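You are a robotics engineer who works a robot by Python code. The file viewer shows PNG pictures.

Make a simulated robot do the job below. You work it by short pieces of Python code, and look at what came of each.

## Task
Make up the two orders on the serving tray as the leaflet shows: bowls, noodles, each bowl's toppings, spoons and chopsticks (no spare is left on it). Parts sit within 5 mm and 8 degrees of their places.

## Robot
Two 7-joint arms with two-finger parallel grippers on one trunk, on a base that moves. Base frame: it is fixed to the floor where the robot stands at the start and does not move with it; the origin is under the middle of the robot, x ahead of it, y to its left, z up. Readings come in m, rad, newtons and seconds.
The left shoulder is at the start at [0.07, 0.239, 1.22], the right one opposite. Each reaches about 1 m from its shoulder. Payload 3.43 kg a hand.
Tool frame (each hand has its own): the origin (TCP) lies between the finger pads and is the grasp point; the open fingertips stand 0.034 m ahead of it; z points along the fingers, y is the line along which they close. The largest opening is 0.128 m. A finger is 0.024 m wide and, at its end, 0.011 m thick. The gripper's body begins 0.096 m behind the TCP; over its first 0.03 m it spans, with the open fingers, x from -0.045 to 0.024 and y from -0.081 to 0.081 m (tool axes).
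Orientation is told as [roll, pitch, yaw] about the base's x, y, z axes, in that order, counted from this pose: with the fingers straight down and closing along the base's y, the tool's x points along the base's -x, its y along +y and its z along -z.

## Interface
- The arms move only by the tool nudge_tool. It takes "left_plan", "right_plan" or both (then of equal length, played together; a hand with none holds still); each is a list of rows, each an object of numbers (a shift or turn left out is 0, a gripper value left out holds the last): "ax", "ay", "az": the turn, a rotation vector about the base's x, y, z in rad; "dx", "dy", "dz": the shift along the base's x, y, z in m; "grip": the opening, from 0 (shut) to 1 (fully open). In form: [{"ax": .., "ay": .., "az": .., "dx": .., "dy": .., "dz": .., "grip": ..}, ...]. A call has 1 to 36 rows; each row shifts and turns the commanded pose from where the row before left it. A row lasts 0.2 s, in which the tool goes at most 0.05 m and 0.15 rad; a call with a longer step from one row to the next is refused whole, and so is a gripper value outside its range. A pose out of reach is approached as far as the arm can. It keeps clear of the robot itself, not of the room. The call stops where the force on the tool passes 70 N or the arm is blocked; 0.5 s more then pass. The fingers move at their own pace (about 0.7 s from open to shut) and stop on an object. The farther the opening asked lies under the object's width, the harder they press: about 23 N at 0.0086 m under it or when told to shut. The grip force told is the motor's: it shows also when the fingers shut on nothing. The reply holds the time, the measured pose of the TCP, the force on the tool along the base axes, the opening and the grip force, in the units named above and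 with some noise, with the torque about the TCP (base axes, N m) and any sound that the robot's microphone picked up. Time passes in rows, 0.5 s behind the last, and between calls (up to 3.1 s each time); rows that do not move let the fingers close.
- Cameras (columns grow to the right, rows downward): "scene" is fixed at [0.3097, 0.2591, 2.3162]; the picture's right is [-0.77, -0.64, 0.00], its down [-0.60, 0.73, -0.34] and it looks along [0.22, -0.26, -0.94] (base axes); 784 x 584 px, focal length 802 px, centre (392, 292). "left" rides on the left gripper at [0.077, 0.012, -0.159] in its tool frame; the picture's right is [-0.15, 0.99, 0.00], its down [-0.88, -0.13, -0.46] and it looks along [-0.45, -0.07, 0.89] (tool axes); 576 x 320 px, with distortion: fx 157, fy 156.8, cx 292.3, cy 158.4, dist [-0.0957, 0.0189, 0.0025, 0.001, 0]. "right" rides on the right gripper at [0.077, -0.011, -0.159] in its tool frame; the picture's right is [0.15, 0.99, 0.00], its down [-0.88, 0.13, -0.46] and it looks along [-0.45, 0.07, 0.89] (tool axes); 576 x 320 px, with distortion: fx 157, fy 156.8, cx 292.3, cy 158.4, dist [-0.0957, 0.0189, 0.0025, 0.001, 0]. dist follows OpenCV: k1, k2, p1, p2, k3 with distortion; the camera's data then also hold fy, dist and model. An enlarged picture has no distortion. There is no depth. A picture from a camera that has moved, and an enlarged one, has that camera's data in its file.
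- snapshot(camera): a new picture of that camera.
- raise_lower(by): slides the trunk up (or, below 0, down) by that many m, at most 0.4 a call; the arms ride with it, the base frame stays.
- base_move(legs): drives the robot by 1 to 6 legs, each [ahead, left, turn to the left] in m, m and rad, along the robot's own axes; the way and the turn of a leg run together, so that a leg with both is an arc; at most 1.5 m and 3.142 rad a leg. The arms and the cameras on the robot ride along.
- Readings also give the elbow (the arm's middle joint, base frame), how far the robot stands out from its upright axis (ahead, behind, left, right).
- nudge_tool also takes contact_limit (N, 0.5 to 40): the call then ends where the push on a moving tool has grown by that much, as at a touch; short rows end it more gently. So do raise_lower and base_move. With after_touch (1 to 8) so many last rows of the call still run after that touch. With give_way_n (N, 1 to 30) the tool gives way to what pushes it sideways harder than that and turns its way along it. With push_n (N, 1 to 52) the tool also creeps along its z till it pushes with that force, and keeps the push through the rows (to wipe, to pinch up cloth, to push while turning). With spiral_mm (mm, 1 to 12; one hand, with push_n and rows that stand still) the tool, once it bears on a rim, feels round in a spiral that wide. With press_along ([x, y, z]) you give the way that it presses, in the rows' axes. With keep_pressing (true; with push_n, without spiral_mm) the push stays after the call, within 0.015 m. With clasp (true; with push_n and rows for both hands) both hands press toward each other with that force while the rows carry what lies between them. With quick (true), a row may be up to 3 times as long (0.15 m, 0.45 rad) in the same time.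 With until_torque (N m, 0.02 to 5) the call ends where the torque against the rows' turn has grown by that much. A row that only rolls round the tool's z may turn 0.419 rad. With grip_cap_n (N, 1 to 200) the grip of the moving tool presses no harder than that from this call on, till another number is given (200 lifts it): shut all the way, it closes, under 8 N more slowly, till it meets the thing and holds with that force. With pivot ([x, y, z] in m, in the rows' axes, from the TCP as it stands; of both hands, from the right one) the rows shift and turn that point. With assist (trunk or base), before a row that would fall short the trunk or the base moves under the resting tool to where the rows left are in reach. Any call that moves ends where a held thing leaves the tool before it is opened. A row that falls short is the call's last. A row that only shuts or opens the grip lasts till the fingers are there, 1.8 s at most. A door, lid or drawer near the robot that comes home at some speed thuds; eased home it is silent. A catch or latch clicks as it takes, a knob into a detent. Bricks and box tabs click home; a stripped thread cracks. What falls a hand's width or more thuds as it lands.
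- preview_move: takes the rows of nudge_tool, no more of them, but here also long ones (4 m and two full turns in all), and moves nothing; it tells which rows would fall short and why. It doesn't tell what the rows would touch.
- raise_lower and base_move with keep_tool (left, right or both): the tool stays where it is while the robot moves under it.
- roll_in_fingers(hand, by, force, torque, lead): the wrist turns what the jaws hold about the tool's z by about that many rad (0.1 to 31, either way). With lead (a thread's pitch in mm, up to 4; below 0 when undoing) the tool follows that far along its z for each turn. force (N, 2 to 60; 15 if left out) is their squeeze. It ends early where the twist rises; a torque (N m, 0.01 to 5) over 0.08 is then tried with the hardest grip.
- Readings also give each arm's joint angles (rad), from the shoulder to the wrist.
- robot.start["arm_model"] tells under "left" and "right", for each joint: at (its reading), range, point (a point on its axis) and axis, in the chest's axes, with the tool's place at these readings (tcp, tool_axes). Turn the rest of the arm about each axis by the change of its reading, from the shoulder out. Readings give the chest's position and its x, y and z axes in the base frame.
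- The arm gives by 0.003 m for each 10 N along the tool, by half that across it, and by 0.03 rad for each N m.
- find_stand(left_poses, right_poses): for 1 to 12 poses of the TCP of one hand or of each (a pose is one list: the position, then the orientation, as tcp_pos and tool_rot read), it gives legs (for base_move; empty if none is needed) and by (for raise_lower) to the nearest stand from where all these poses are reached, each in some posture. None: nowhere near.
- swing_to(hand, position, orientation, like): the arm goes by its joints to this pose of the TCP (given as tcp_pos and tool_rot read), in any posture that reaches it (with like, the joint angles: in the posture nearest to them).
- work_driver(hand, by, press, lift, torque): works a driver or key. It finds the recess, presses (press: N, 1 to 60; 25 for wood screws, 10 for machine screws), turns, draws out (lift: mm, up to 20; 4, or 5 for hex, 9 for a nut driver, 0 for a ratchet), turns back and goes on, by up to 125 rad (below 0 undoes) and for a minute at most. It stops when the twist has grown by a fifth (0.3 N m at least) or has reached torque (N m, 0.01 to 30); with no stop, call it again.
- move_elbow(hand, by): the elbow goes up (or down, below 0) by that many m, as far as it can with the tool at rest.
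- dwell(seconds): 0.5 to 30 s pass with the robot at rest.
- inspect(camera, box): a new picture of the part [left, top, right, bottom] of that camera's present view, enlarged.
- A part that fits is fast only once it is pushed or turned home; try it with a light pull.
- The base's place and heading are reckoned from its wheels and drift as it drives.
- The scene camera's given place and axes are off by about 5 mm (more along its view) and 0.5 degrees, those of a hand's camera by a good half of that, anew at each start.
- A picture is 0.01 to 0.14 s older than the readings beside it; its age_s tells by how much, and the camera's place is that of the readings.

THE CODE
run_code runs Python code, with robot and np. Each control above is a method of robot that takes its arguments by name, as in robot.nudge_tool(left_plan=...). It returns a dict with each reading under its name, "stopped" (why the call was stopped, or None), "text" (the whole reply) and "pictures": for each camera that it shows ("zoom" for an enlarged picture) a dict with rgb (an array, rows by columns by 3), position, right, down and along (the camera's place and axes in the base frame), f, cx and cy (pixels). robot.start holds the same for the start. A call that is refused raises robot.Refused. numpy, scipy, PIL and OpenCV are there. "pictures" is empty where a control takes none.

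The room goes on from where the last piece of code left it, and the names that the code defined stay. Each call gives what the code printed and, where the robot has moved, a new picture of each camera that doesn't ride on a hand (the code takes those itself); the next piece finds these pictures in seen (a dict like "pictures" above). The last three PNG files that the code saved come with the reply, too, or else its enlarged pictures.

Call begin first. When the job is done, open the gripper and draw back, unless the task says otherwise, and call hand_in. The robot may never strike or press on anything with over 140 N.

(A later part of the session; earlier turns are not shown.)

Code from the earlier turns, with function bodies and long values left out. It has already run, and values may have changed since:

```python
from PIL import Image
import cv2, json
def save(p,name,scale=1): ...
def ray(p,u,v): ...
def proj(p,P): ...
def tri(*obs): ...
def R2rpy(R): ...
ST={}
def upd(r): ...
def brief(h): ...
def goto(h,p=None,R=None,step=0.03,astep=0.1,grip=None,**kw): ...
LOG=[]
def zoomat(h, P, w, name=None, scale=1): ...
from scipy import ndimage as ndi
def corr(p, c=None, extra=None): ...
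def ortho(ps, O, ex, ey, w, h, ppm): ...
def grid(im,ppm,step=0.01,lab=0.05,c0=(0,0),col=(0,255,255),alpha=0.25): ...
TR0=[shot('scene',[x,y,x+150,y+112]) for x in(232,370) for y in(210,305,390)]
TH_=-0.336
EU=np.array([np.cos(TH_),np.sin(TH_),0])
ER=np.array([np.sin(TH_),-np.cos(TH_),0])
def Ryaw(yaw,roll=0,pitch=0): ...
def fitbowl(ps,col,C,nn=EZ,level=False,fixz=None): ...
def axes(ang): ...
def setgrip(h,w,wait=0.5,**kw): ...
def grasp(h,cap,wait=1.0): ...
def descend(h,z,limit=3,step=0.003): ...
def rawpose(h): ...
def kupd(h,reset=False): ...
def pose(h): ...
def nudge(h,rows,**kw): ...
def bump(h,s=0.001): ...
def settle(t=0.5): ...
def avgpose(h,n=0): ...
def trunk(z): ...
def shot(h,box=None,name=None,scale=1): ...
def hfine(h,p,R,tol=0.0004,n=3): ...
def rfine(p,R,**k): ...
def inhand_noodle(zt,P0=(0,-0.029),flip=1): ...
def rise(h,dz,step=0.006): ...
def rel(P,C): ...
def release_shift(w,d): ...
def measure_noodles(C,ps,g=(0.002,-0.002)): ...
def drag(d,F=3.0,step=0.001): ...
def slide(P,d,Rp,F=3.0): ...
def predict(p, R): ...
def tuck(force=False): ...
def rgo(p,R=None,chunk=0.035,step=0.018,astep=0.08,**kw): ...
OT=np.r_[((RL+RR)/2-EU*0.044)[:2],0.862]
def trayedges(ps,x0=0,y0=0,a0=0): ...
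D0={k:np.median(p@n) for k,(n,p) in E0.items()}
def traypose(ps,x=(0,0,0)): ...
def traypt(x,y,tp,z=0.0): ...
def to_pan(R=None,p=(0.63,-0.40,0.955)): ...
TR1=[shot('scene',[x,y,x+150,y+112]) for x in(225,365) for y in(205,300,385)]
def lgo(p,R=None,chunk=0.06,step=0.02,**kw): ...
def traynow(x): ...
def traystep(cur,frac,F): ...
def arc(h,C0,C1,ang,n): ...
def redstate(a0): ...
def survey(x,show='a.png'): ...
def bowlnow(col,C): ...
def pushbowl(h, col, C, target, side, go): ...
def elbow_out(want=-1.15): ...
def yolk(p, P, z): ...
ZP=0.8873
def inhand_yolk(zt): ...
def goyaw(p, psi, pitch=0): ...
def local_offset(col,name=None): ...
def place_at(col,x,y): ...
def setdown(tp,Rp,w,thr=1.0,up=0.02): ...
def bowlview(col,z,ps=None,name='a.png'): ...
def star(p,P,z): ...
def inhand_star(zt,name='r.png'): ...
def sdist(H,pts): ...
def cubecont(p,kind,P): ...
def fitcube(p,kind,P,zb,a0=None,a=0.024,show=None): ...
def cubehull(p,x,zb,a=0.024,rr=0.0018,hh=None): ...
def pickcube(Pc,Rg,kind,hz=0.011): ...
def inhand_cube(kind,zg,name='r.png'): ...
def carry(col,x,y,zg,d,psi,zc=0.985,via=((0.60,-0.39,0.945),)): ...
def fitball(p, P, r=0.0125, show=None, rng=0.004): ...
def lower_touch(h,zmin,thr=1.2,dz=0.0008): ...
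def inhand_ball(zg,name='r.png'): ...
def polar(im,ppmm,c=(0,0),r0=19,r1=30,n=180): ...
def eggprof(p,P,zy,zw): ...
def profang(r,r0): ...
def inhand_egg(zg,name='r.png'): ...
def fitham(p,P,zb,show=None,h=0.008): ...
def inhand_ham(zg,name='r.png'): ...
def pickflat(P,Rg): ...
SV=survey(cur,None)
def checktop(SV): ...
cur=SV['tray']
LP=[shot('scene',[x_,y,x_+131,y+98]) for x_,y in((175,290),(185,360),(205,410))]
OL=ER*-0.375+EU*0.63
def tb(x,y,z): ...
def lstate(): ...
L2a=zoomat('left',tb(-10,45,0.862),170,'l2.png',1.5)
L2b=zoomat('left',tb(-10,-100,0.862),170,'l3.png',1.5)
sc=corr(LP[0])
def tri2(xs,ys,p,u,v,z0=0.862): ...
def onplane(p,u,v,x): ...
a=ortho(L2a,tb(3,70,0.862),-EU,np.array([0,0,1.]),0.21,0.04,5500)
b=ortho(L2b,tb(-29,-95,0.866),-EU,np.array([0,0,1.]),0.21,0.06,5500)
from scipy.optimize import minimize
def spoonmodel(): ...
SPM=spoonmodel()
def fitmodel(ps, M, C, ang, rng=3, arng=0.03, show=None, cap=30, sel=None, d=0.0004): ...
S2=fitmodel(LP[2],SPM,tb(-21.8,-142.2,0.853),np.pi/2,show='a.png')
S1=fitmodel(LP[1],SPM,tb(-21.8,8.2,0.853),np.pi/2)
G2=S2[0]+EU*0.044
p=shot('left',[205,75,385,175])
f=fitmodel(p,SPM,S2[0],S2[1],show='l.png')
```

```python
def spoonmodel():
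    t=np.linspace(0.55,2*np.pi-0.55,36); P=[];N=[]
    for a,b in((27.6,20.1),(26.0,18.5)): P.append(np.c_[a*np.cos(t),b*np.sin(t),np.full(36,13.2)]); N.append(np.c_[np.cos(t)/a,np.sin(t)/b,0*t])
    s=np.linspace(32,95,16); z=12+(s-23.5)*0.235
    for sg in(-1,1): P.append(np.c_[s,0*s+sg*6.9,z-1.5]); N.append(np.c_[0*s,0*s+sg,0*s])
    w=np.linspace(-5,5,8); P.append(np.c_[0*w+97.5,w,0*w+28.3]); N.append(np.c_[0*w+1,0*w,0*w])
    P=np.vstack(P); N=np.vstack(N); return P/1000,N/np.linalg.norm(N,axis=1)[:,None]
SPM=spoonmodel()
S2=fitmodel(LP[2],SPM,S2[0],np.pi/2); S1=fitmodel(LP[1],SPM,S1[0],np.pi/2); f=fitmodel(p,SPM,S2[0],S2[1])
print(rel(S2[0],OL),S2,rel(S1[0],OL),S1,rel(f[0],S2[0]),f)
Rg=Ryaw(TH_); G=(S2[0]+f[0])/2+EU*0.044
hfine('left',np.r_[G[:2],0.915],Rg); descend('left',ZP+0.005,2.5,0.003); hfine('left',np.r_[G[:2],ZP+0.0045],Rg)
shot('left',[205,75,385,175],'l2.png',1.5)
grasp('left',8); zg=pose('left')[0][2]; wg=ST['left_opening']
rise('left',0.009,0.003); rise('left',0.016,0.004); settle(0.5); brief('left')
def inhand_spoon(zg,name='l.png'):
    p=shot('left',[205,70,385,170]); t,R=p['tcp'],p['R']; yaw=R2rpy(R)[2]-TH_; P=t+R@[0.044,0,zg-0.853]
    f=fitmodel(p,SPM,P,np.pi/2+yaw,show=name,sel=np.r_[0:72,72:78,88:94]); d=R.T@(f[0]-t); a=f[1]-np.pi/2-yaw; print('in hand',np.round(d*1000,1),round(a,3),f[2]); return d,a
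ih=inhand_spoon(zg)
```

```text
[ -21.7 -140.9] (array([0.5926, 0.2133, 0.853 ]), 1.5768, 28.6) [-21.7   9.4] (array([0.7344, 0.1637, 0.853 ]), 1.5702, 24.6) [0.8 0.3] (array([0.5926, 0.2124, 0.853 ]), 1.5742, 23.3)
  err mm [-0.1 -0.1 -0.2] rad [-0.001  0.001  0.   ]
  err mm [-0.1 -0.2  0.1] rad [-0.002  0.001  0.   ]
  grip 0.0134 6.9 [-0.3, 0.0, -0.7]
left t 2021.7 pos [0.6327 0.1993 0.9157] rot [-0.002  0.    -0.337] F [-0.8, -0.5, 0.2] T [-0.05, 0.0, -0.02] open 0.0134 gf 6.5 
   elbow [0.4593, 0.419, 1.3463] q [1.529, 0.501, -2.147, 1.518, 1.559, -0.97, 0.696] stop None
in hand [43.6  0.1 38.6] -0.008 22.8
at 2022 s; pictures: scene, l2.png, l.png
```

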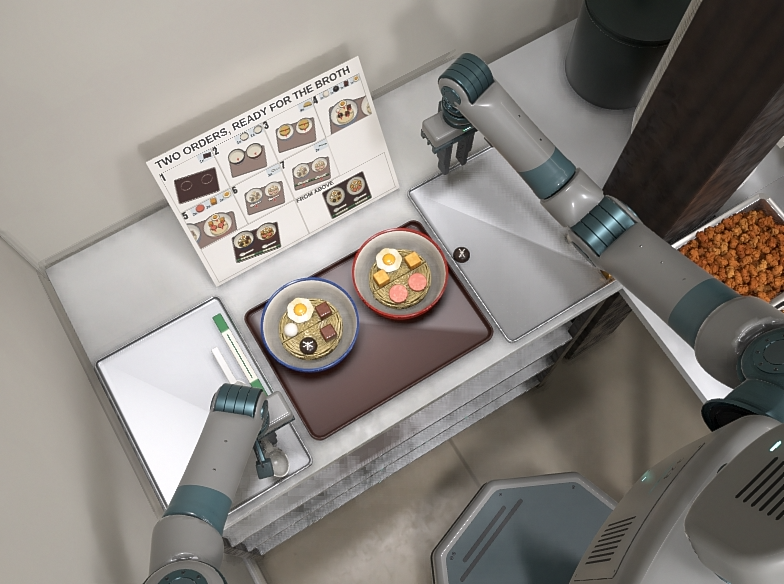

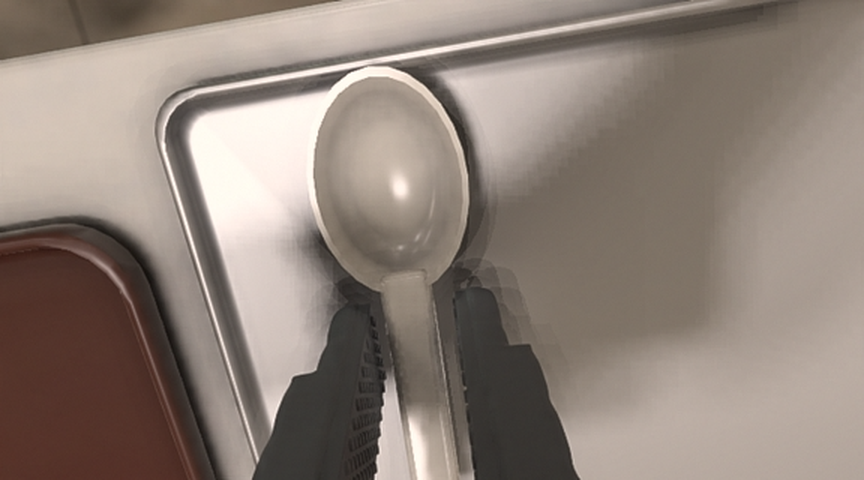

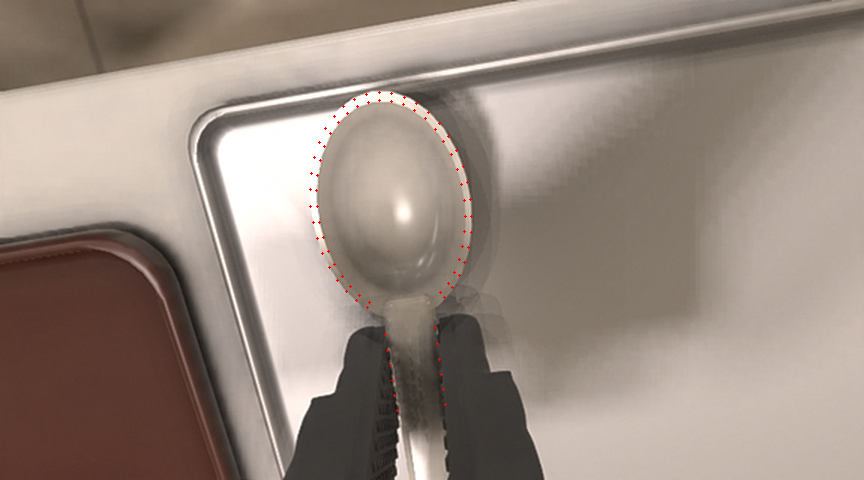

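```python
lstate(); upd(robot.move_elbow(hand='left',by=0.035)); bump('left'); lstate()
t,R=pose('left'); lgo(t+ER*0.03+[0,0,0.017],R); lstate()
psi=TH_-np.pi/2+cur[2]-ih[1]*0.5; Rp=Ryaw(psi)
t,R=pose('left'); lgo(np.r_[(t+ER*0.04-EU*0.02)[:2],0.935],Rp,chunk=0.03); lstate()
tp=traypt(63,-78,cur)-Rp@np.r_[ih[0][:2],0]; tp[2]=zg-0.0003
lgo(traypt(-100,-103,cur,0.935),Rp); lstate()
lgo(traypt(107,-103,cur,0.935),Rp); lstate()
lgo(tp-EU*0.004+[0,0,0.025],Rp,step=0.008); hfine('left',tp+[0,0,0.012],Rp); brief('left')
shot('left',[140,30,440,197],'l2.png',1.5); ih2=inhand_spoon(zg)
```

```text
left q [ 1.529  0.501 -2.147  1.518  1.559 -0.97   0.696] sw 0.47 wall 0.013 trunk 1.379 pos [0.634  0.1984 0.916 ]
   left q [ 1.621  0.442 -2.318  1.524  1.672 -0.846  0.689] sw 0.64 wall 0.028 trunk 1.3761 pos [0.6344 0.1982 0.916 ]
   left q [ 1.576  0.45  -2.189  1.564  1.578 -0.951  0.773] sw 0.51 wall 0.024 trunk 1.3828 pos [0.6247 0.17   0.9331]
   left q [ 1.59   0.417 -2.204  1.665  1.517 -0.941 -0.642] sw 0.51 wall 0.037 trunk 1.3837 pos [0.5934 0.1392 0.9356]
   left q [ 1.559  0.234 -2.154  1.632  1.51  -0.984 -0.48 ] sw 0.46 wall 0.103 trunk 1.3832 pos [0.5727 0.0391 0.9349]
   left q [ 1.478 -0.164 -2.075  1.435  1.536 -1.073 -0.271] sw 0.36 wall 0.267 trunk 1.3901 pos [ 0.505  -0.1575  0.9352]
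  err mm [ 0.1 -0.3  0.1] rad [ 0. -0.  0.]
left t 2040.1 pos [ 0.5297 -0.163   0.9038] rot [ 0.    -0.001 -1.902] F [-1.1, 0.1, -0.3] T [-0.01, 0.03, 0.02] open 0.0134 gf 6.7 
   elbow [0.4781, 0.1319, 1.3039] q [1.403, -0.19, -2.082, 1.279, 1.538, -1.066, -0.38] stop None
in hand [43.6  0.2 38.6] -0.021 26.0
at 2040 s; pictures: scene, l2.png, l.png
```

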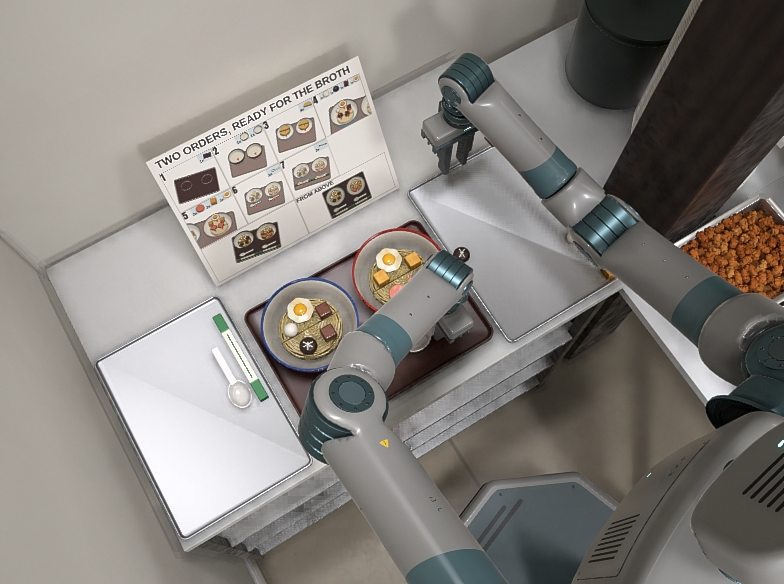

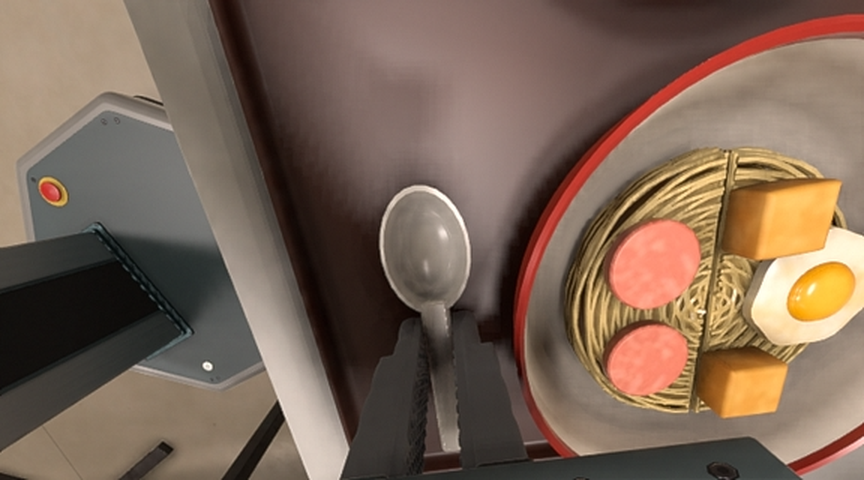

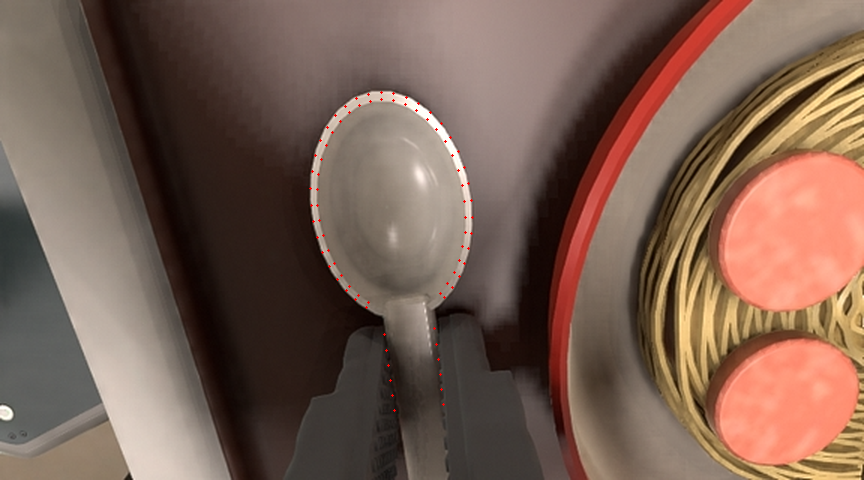

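```python
pw=LOG[-2]
fb=fitbowl([pw],'red',SV['red'],level=True,fixz=0.916); print('bowl',rel(fb[0],SV['red']),fb[2:])
def lsetdown(tp,Rp,w,thr=0.9,up=0.02):
    goto('left',tp+[0,0,0.004],Rp,step=0.002); hfine('left',tp+[0,0,0.0018],Rp,n=2)
    lower_touch('left',tp[2]-0.0012,thr,0.0005)
    nudge('left',[dict(dz=0.0002)]); setgrip('left',w,1.0); rise('left',up,0.003)
print(tp)
lsetdown(tp,Rp,wg+0.006,up=0.03)
p=shot('left',[190,60,400,177]); f=fitmodel(p,SPM,traypt(63,-78,cur,0.853),0.0,show='l.png',sel=np.r_[0:72,72:80,88:96]); print(rel(f[0],traypt(63,-78,cur)),f[1:])
```

```text
bowl [ 1.8 -0.4] (array([48]), np.float64(0.211))
[ 0.5293 -0.1646  0.8913]
  err mm [-0.1 -0.1 -0. ] rad [ 0. -0.  0.]
   z 0.8925 F 0.4   z 0.8920 F 0.5   z 0.8914 F 1.7 (1.6)
[-0.3  0.5] (0.0033, 28.4)
at 2058 s; pictures: scene, l.png
```

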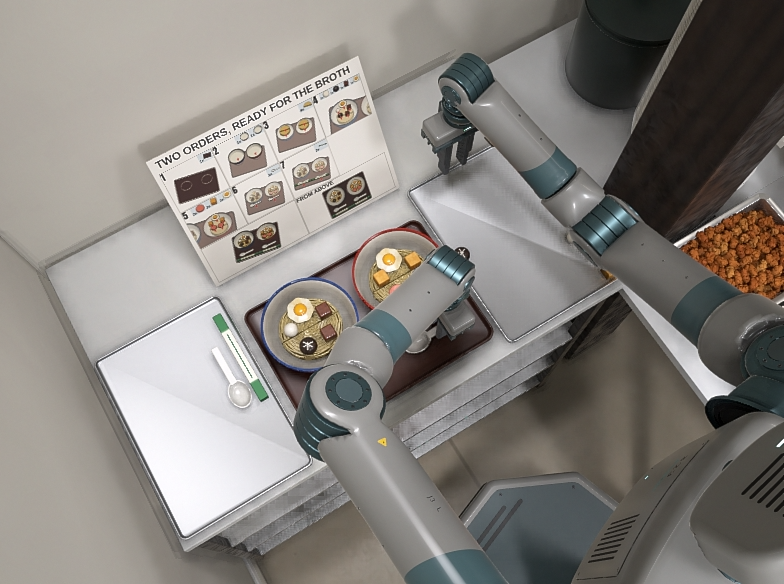

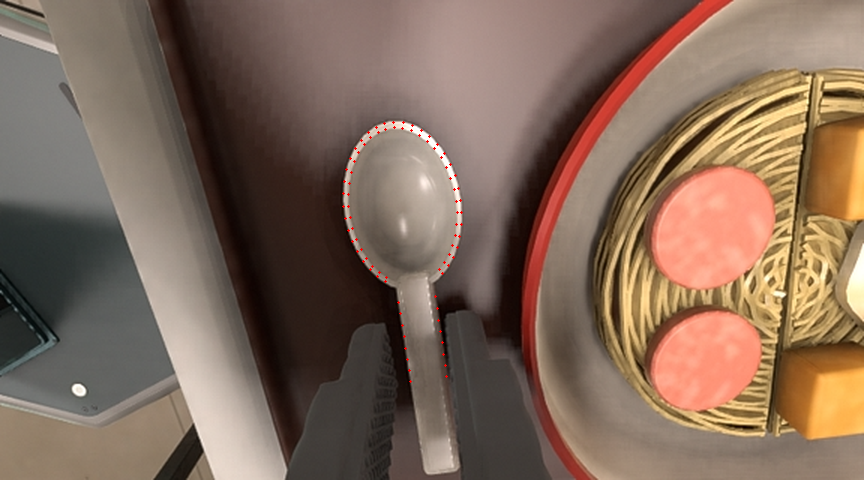

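```python
rise('left',0.02,0.005); t,R=pose('left'); lgo(t-EU*0.02+[0,0,0.03],R)
lgo(traypt(-100,-95,cur,0.975),R); lstate()
upd(robot.move_elbow(hand='left',by=0.04)); bump('left'); lstate()
Rg=Ryaw(TH_); G=S1[0]+EU*0.044
lgo(tb(20,-10,0.975),Ryaw(TH_-0.6),chunk=0.04); lstate()
lgo(np.r_[G[:2],0.96],Rg,chunk=0.04); lstate()
setgrip('left',0.0205)
lgo(np.r_[G[:2],0.93],Rg); hfine('left',np.r_[G[:2],0.925],Rg)
p=shot('left',[205,75,385,175]); f=fitmodel(p,SPM,S1[0],S1[1],show='l.png'); print(rel(f[0],S1[0]),f,ST['left_opening'])
P=traypt(63,-78,cur,0.853); ps=zoomat('scene',P+ER*0.035,131); g=fitmodel(ps,SPM,P,0.0,show='a.png'); print('right spoon',rel(g[0],P),g[1:])
```

```text
left q [ 1.6    0.257 -2.098  1.653  1.553 -1.049 -0.51 ] sw 0.43 wall 0.094 trunk 1.3856 pos [0.5809 0.038  0.9754]
   left q [ 1.695  0.183 -2.265  1.646  1.66  -0.894 -0.513] sw 0.61 wall 0.117 trunk 1.3899 pos [0.5811 0.0383 0.9752]
   left q [ 1.6    0.304 -2.14   1.264  1.787 -1.049 -0.04 ] sw 0.50 wall 0.076 trunk 1.3807 pos [0.7025 0.1298 0.9746]
   left q [ 1.499  0.187 -2.101  0.81   1.915 -1.134  0.232] sw 0.49 wall 0.123 trunk 1.3778 pos [0.7767 0.1497 0.9593]
  err mm [-0.1 -0.2 -0.2] rad [-0.     0.002 -0.001]
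[ 0.8 -0. ] (array([0.7341, 0.163 , 0.853 ]), 1.5716, 23.8) 0.0207
right spoon [-0.8  0.5] (0.0025, 29.6)
at 2077 s; pictures: scene, l.png, a.png
```

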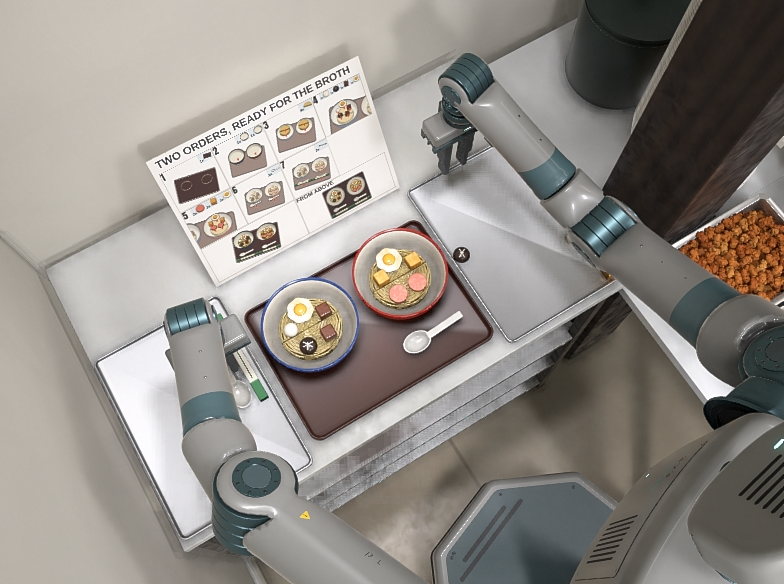

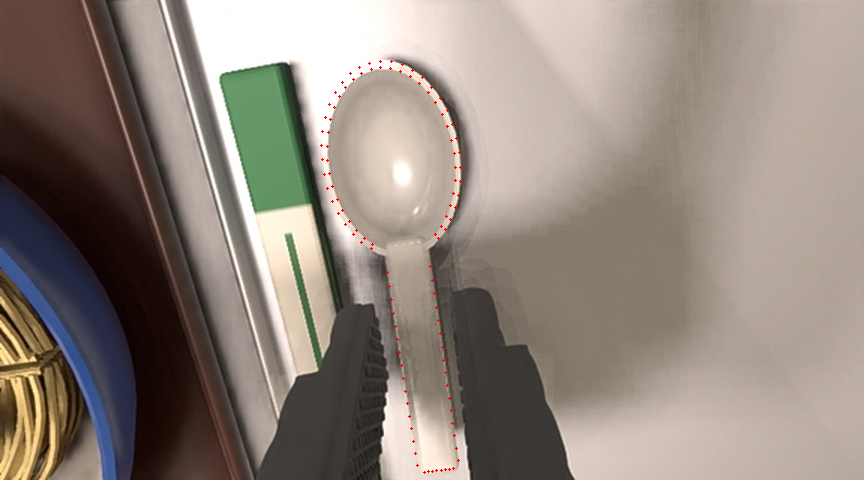

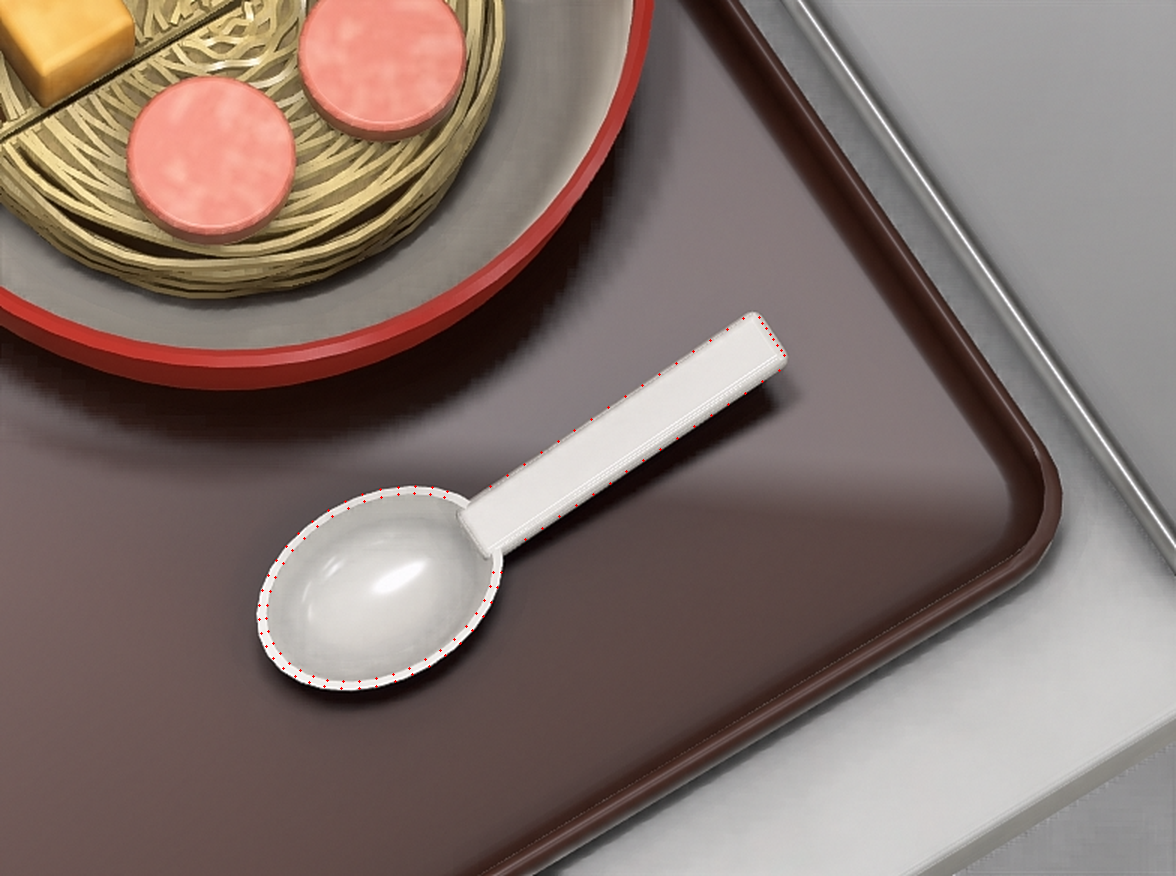

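```python
G=(S1[0]+f[0])/2+EU*0.044
hfine('left',np.r_[G[:2],0.912],Rg); descend('left',ZP+0.006,2.5,0.002); hfine('left',np.r_[G[:2],ZP+0.0055],Rg)
shot('left',[205,75,385,175],'l2.png',1.5)
grasp('left',8); zg=pose('left')[0][2]; wg=ST['left_opening']
rise('left',0.009,0.003); rise('left',0.024,0.004); settle(0.5); brief('left'); lstate()
ih=inhand_spoon(zg)
```

```text
err mm [0.  0.  0.3] rad [-0.     0.001 -0.001]
  err mm [-0.2 -0.2  0.2] rad [-0.    -0.    -0.001]
  grip 0.0137 6.9 [0.4, 0.2, 1.6]
left t 2088.8 pos [0.7759 0.1499 0.9271] rot [-0.002 -0.001 -0.338] F [-0.1, 0.0, -0.5] T [-0.01, -0.01, -0.02] open 0.0137 gf 6.2 
   elbow [0.4927, 0.2801, 1.3104] q [1.422, 0.157, -2.089, 0.726, 1.895, -1.101, 0.192] stop None
   left q [ 1.422  0.157 -2.089  0.726  1.895 -1.101  0.192] sw 0.48 wall 0.133 trunk 1.3871 pos [0.7761 0.1496 0.9264]
in hand [43.3  0.2 39.9] -0.003 25.0
at 2089 s; pictures: scene, l2.png, l.png
```

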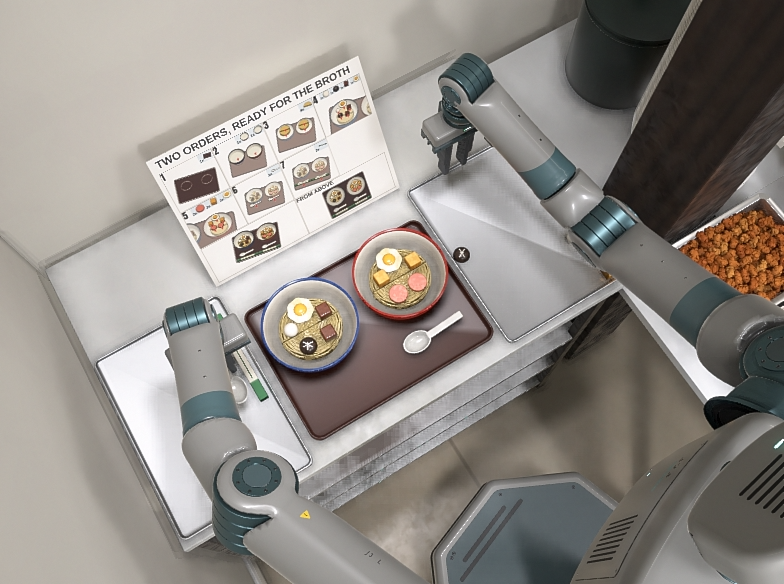

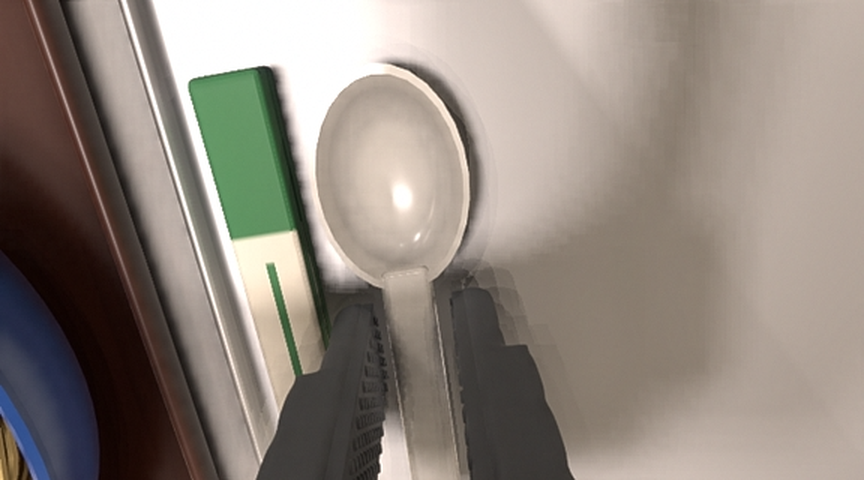

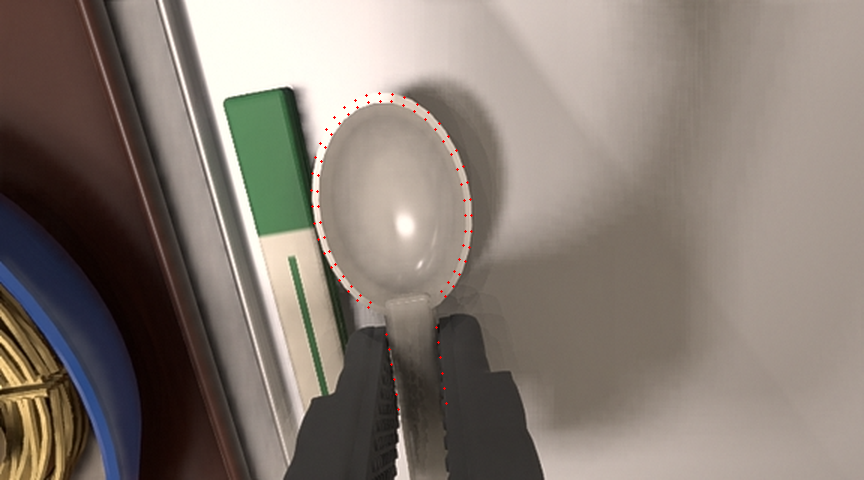

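```python
rise('left',0.009)
lgo(tb(-5,-20,0.936),Rg,chunk=0.04); lstate()
upd(robot.move_elbow(hand='left',by=0.035)); bump('left'); lstate()
lgo(tb(30,-105,0.936),Rg,chunk=0.03); lstate()
Rp=Ryaw(TH_-np.pi/2+cur[2])
lgo(tb(55,-122,0.936),Rp,chunk=0.03); lstate()
tp=traypt(-133,-78,cur)-Rp@np.r_[ih[0][:2],0]+ER*0.0004; tp[2]=zg-0.0003
lgo(traypt(-89,-103,cur,0.935),Rp); lstate()
lgo(tp-EU*0.004+[0,0,0.025],Rp,step=0.008); hfine('left',tp+[0,0,0.012],Rp); brief('left')
shot('left',[140,30,440,197],'l2.png',1.5); ih2=inhand_spoon(zg)
```

```text
left q [ 1.553  0.321 -2.196  1.232  1.785 -0.97   0.513] sw 0.55 wall 0.069 trunk 1.3844 pos [0.7015 0.1577 0.9358]
   left q [ 1.641  0.244 -2.412  1.23   1.993 -0.834  0.456] sw 0.77 wall 0.094 trunk 1.3845 pos [0.7017 0.1576 0.9361]
   left q [ 1.651  0.393 -2.299  1.625  1.616 -0.867  0.852] sw 0.61 wall 0.045 trunk 1.3793 pos [0.6094 0.1521 0.9363]
   left q [ 1.581  0.419 -2.196  1.689  1.494 -0.949 -0.611] sw 0.50 wall 0.038 trunk 1.3865 pos [0.584  0.1341 0.9357]
   left q [ 1.56   0.211 -2.154  1.628  1.515 -0.986 -0.464] sw 0.46 wall 0.112 trunk 1.3846 pos [0.5701 0.0274 0.9355]
  err mm [-0.2  0.   0. ] rad [-0.     0.002 -0.001]
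left t 2108.4 pos [0.5943 0.0211 0.9049] rot [ 0.006  0.002 -1.904] F [0.3, 0.0, -0.8] T [0.02, 0.04, 0.02] open 0.0136 gf 6.7 
   elbow [0.4916, 0.2869, 1.331] q [1.492, 0.175, -2.145, 1.489, 1.524, -0.977, -0.55] stop None
in hand [43.3  0.2 39.9] -0.005 25.8
at 2108 s; pictures: scene, l2.png, l.png
```

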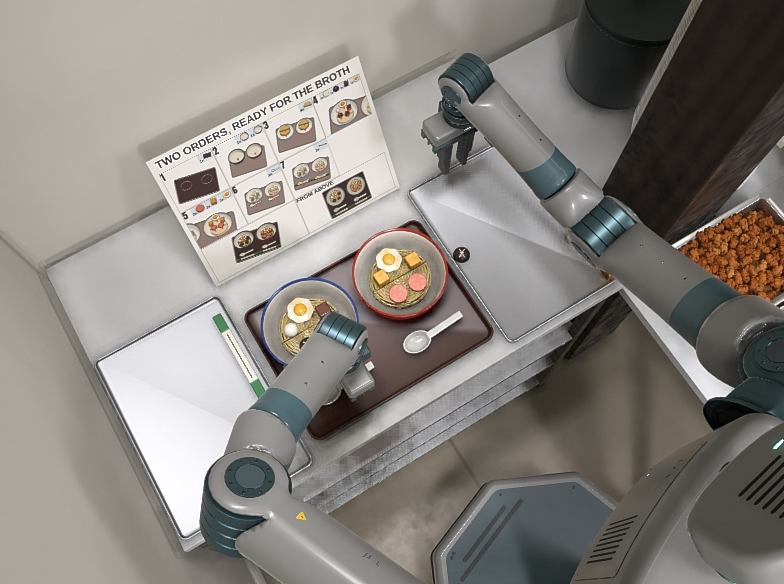

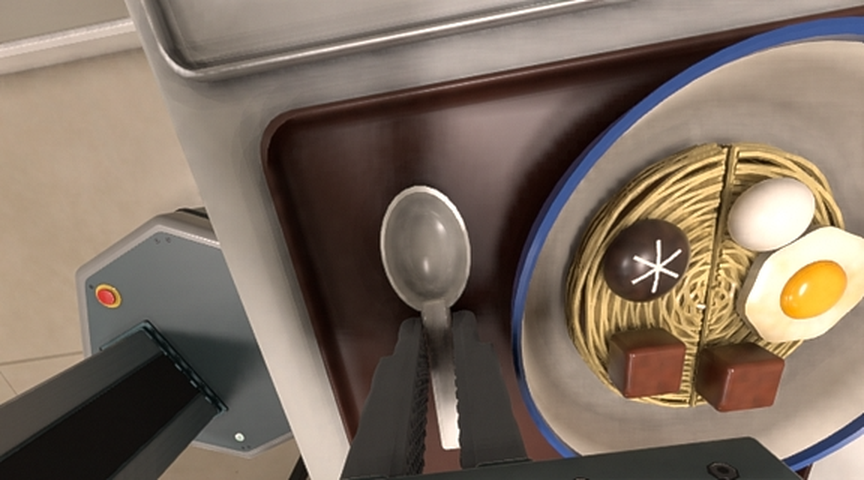

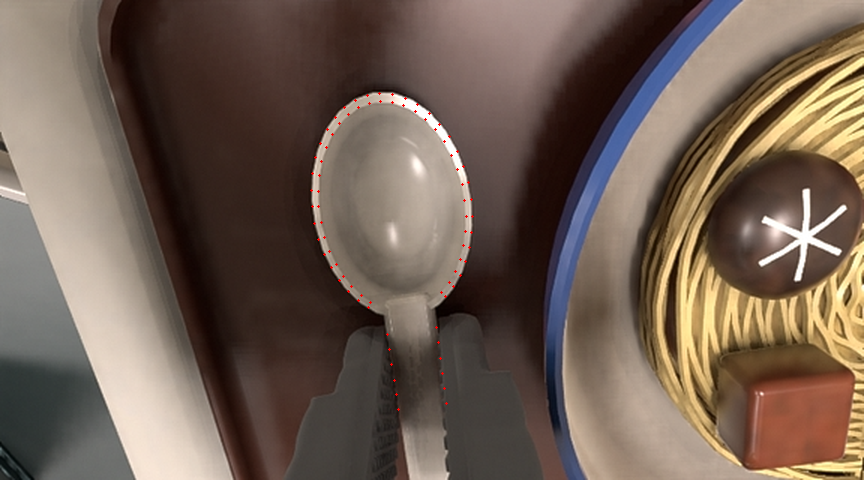

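```python
lsetdown(tp-EU*0.0003,Rp,wg+0.006,up=0.03)
P=traypt(-133,-78,cur,0.853); p=shot('left',[190,60,400,177]); f=fitmodel(p,SPM,P,0.0,sel=np.r_[0:72,72:80,88:96]); print(rel(f[0],P),f[1:])
W1=zoomat('left',traypt(-175,-125,cur,0.857),100,'l.png',1.5)
rise('left',0.02,0.005); t,R=pose('left'); lgo(t-EU*0.02+[0,0,0.03],R)
lgo(traypt(-140,-10,cur,0.975),R); lstate(); settle(0.5)
W2=zoomat('left',traypt(-175,-125,cur,0.857),100,'l2.png',1.5)
```

```text
err mm [-0.1 -0.  -0.3] rad [-0.001  0.    -0.   ]
   z 0.8941 F -0.2   z 0.8936 F -0.3   z 0.8931 F 0.1   z 0.8927 F 0.4   z 0.8925 F 0.9   z 0.8920 F 3.7 (3.5)
[ 1.2 -0.6] (0.0025, 27.7)
   left q [ 1.566  0.199 -2.07   1.299  1.707 -1.084 -0.836] sw 0.43 wall 0.12 trunk 1.3845 pos [0.6752 0.0472 0.9743]
at 2138 s; pictures: scene, l.png, l2.png
```

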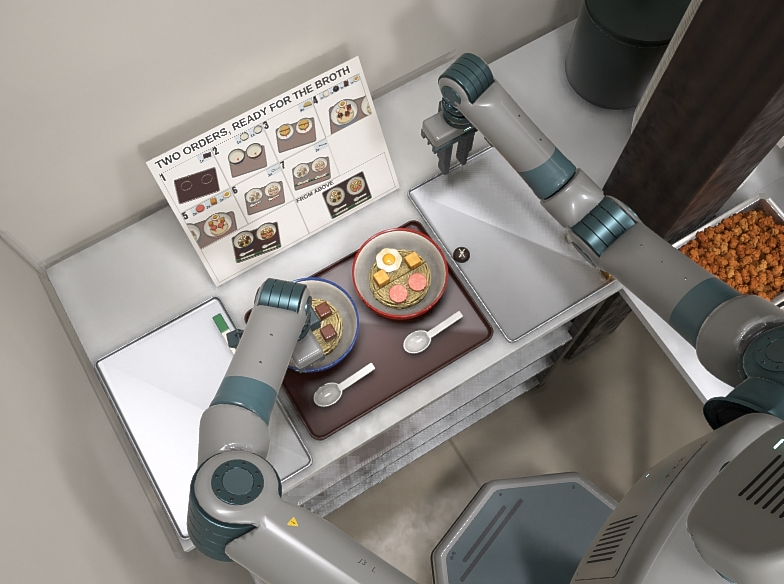

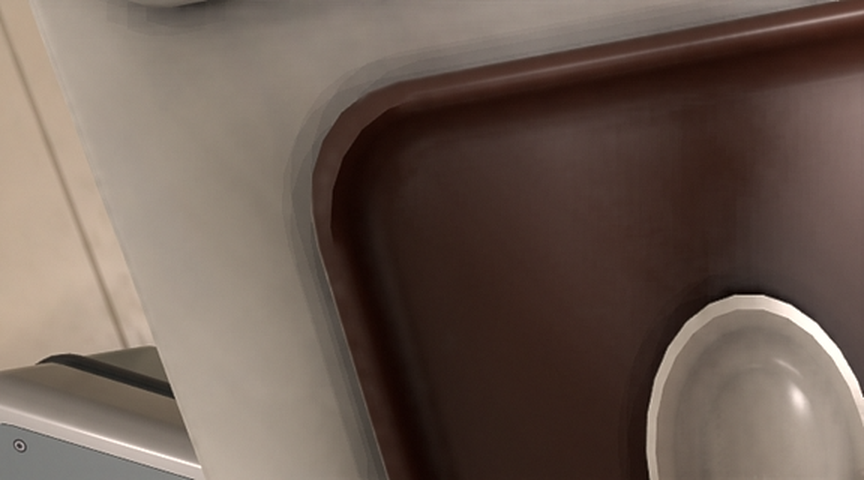

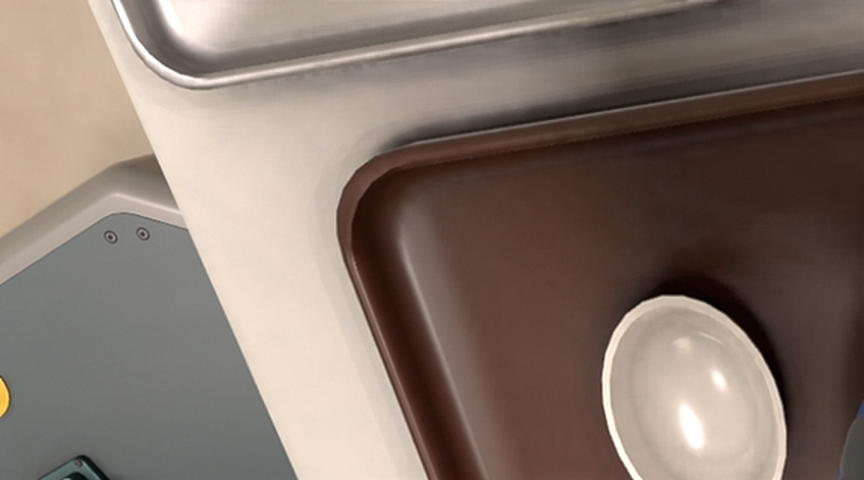

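```python
ex,ey=axes(TH_+cur[2]); ps=zoomat('scene',traypt(170,-120,cur,0.857),80)
rows=[]
for z in(0.853,0.863):
    r_=[grid(ortho(p,traypt(-180,-125,cur,z),ex,ey,0.05,0.05,8000),8000,c0=(-0.18,-0.125),lab=0.01,alpha=0.15) for p in(W1,W2)]+[grid(ortho(ps,traypt(180,-125,cur,z),ex,ey,0.05,0.05,8000),8000,c0=(0.18,-0.125),lab=0.01,alpha=0.15)]
    rows.append(np.hstack(r_))
im=np.vstack(rows); save((255*(im/255.)**0.6).astype(np.uint8),'a.png')
def pkmodel():
    P=[];N=[]
    s=np.linspace(-47,47,14)
    for sg in(-1,1):
        P.append(np.c_[s,0*s+sg*1.05,0*s]); N.append(np.c_[0*s,0*s+1,0*s])
        w=np.linspace(-7,7,8); P.append(np.c_[0*w+sg*57,w,0*w]); N.append(np.c_[0*w+1,0*w,0*w])
        P.append(np.c_[0*w[:2]+sg*49.5,[-0.3,0.3],0*w[:2]]); N.append(np.c_[0*w[:2]+1,0*w[:2],0*w[:2]])
    return np.vstack(P)/1000,np.vstack(N)
PKM=pkmodel()
K=fitmodel(LP[0],PKM,tb(11.5,73,0.869),np.pi/2-0.0,show='b.png',cap=80); print(rel(K[0],OL),K)
```

```text
[11.7 73.4] (array([0.7839, 0.1111, 0.869 ]), 1.58, 76.6)
at 2138 s; pictures: a.png, b.png
```

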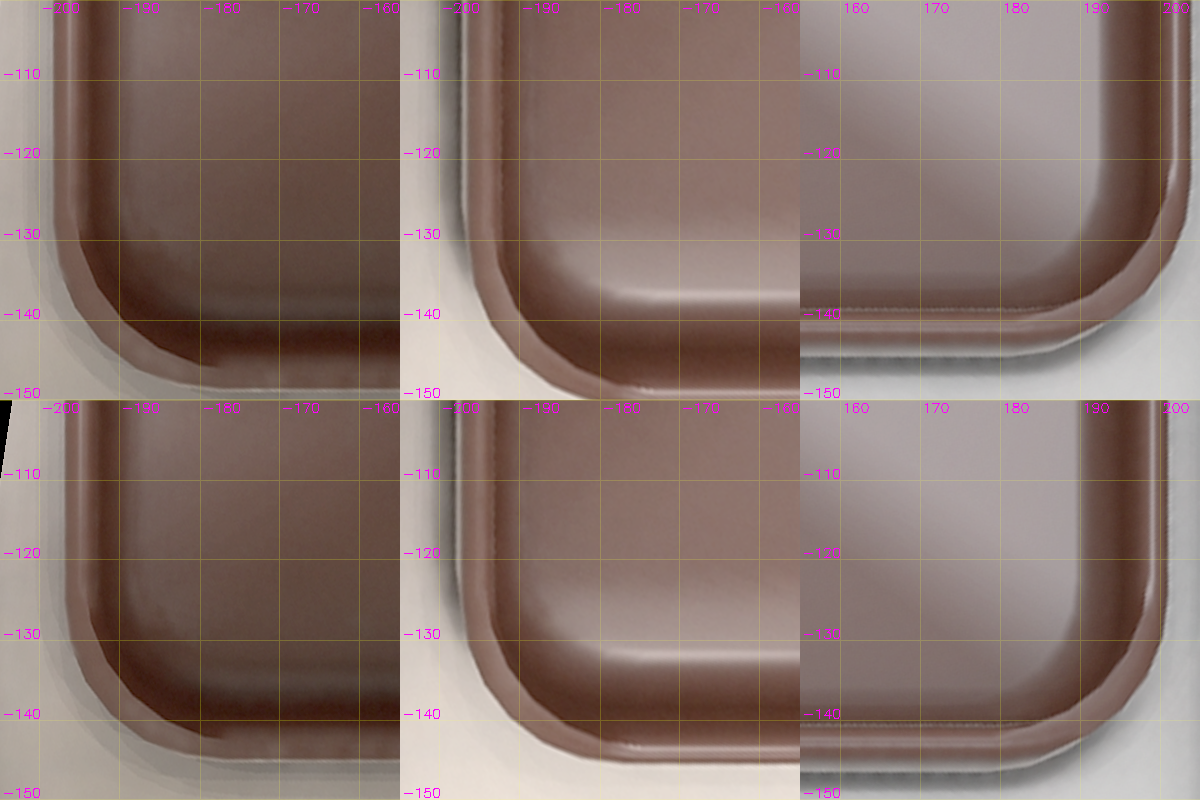

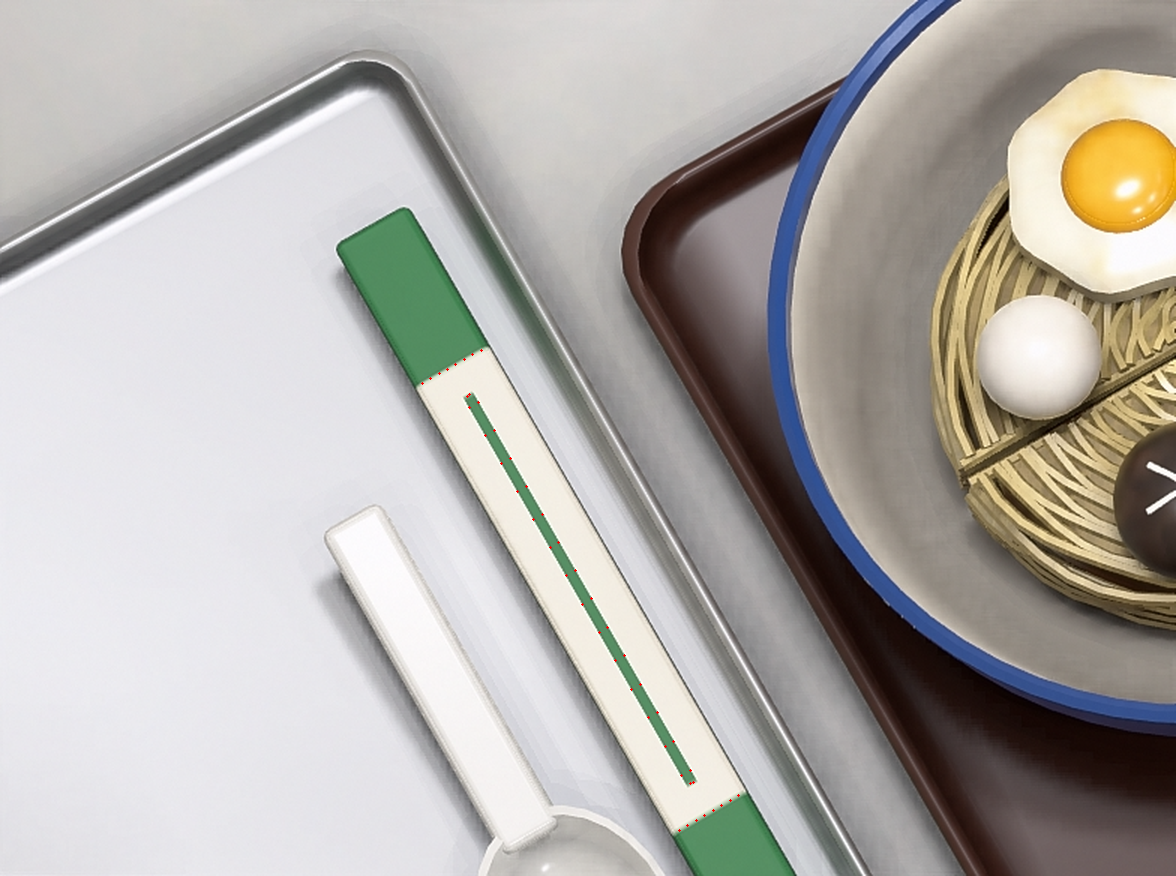

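```python
print(D0,OT,cur)
pl=zoomat('scene',traypt(-170,-120,cur,0.857),80)
rows=[]
for z in(0.853,0.863):
    rows.append(np.hstack([grid(ortho(p,traypt(X,-125,cur,z),ex,ey,0.06,0.05,8000),8000,c0=(X/1000,-0.125),lab=0.01,alpha=0.15) for p,X in((pl,-180),(ps,180))]))
im=np.vstack(rows); save((255*(im/255.)**0.6).astype(np.uint8),'a.png')
P=traypt(-133,-78,cur,0.853); p_=zoomat('scene',P+ER*0.035,131); g=fitmodel(p_,SPM,P,0.0); print('left spoon',rel(g[0],P),g[1:])
for W in(W1,W2):
    g=fitmodel(W,SPM,P,0.0,sel=np.r_[9:27,45:63],arng=0); print(rel(g[0],P),g[1:],W['position'])
```

```text
{'far': np.float64(145.04999999999998), 'near': np.float64(148.52499999999998), 'left': np.float64(199.64999999999998), 'right': np.float64(199.79999999999998)} [ 0.6383 -0.0882  0.862 ] [1.3305 0.0348 0.0016]
left spoon [0.4 0.2] (0.0023, 28.8)
[ 1.3 -0.7] (-0.0193, 29.2) [0.6304 0.0896 1.0815]
[ 1.3 -0.9] (-0.0011, 27.1) [0.7117 0.1163 1.1338]
at 2138 s; pictures: a.png
```

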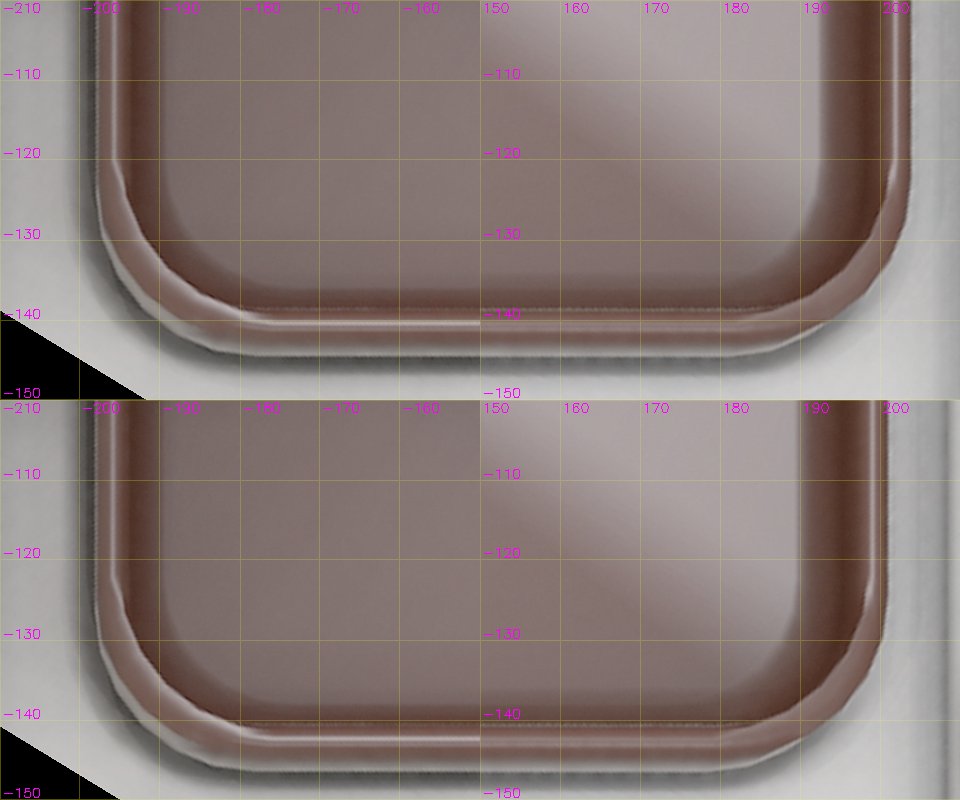

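```python
print([(p['id'],p['box']) for p in LOG[120:330] if p['cam']=='scene' and p['box'] is not None][:60])
print([p['id'] for p in TR0],[p['id'] for p in TR1])
ims=[grid(ortho(T_,traypt(0,44,(0,0,0),0.853),ER,EU,0.42,0.12,3000),3000,c0=(0,0.044),alpha=0.15) for T_ in (TR0,)]
im=np.vstack(ims); save((255*(im/255.)**0.6).astype(np.uint8),'a.png')
```

```text
[(127, [201, 332, 331, 429]), (128, [232, 210, 382, 322]), (129, [232, 305, 382, 417]), (130, [232, 390, 382, 502]), (131, [370, 210, 520, 322]), (132, [370, 305, 520, 417]), (133, [370, 390, 520, 502]), (134, [318, 165, 378, 210]), (135, [318, 165, 378, 210]), (136, [318, 165, 378, 210]), (137, [318, 165, 378, 210]), (138, [318, 165, 378, 210]), (139, [318, 165, 378, 210]), (140, [300, 150, 400, 225]), (141, [300, 150, 400, 225]), (142, [300, 150, 400, 225]), (143, [300, 150, 400, 225]), (144, [300, 150, 400, 225]), (145, [300, 150, 400, 225]), (146, [300, 150, 400, 225]), (147, [300, 150, 400, 225]), (156, [300, 280, 450, 392]), (157, [300, 280, 450, 392]), (162, [85, 318, 235, 430]), (163, [125, 403, 280, 519]), (174, [60, 280, 230, 407]), (176, [230, 246, 400, 373]), (178, [230, 249, 400, 376]), (180, [230, 249, 400, 376]), (182, [230, 249, 400, 376]), (185, [231, 251, 401, 378]), (186, [125, 403, 280, 519]), (190, [322, 198, 492, 324]), (193, [322, 200, 492, 326]), (194, [231, 251, 401, 378]), (196, [90, 280, 280, 422]), (198, [231, 251, 401, 378]), (200, [231, 251, 401, 378]), (202, [400, 125, 530, 222]), (203, [400, 205, 530, 302]), (204, [400, 270, 530, 367]), (205, [510, 125, 640, 222]), (206, [510, 205, 640, 302]), (207, [510, 270, 640, 367]), (284, [487, 161, 617, 257]), (297, [332, 207, 482, 318]), (299, [332, 207, 482, 318]), (305, [332, 207, 482, 318]), (308, [332, 207, 482, 318]), (313, [332, 207, 482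, 318]), (321, [225, 205, 375, 317]), (322, [225, 300, 375, 412]), (323, [225, 385, 375, 497]), (324, [365, 205, 515, 317]), (325, [365, 300, 515, 412]), (326, [365, 385, 515, 497]), (327, [228, 256, 388, 375]), (328, [315, 201, 475, 320])]
[128, 129, 130, 131, 132, 133] [331, 332, 333, 334, 335, 336]
at 2138 s; pictures: a.png
```

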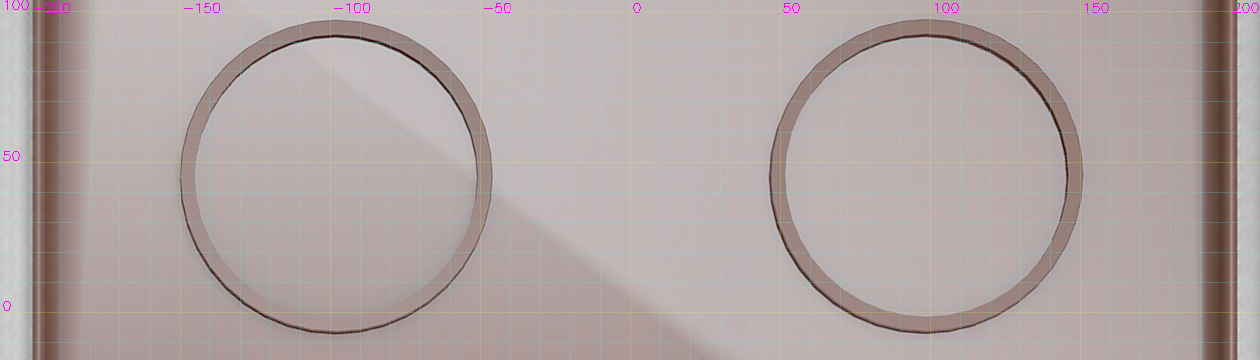

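```python
TRn=[shot('scene',[x_,y,x_+150,y+112]) for x_ in(225,365) for y in(205,300,385)]
print(traypose(TRn,cur))
out=[]
for T_,c_ in((TR0,(0,0,0)),(TRn,cur)):
    ex,ey=axes(TH_+c_[2]); r_=[]
    for X in(-195,195):
        im=ortho(T_,traypt(X,0,c_,0.863),ex,ey,0.02,0.30,12000); im=cv2.resize(im,(240,900),interpolation=cv2.INTER_AREA); im=(255*(im/255.)**0.7).astype(np.uint8)
        for v in range(-10,11,5): cv2.line(im,(120+12*v,0),(120+12*v,900),(255,255,0) if abs(X+v)==200 else (0,200,200),1)
        r_.append(im)
    out+=r_
save(np.hstack(out),'a.png')
```

```text
(array([ 2.717 , -0.0731,  0.001 ]), {'far': 21, 'near': 50, 'left': 9, 'right': 34}, 0.05)
at 2138 s; pictures: a.png
```

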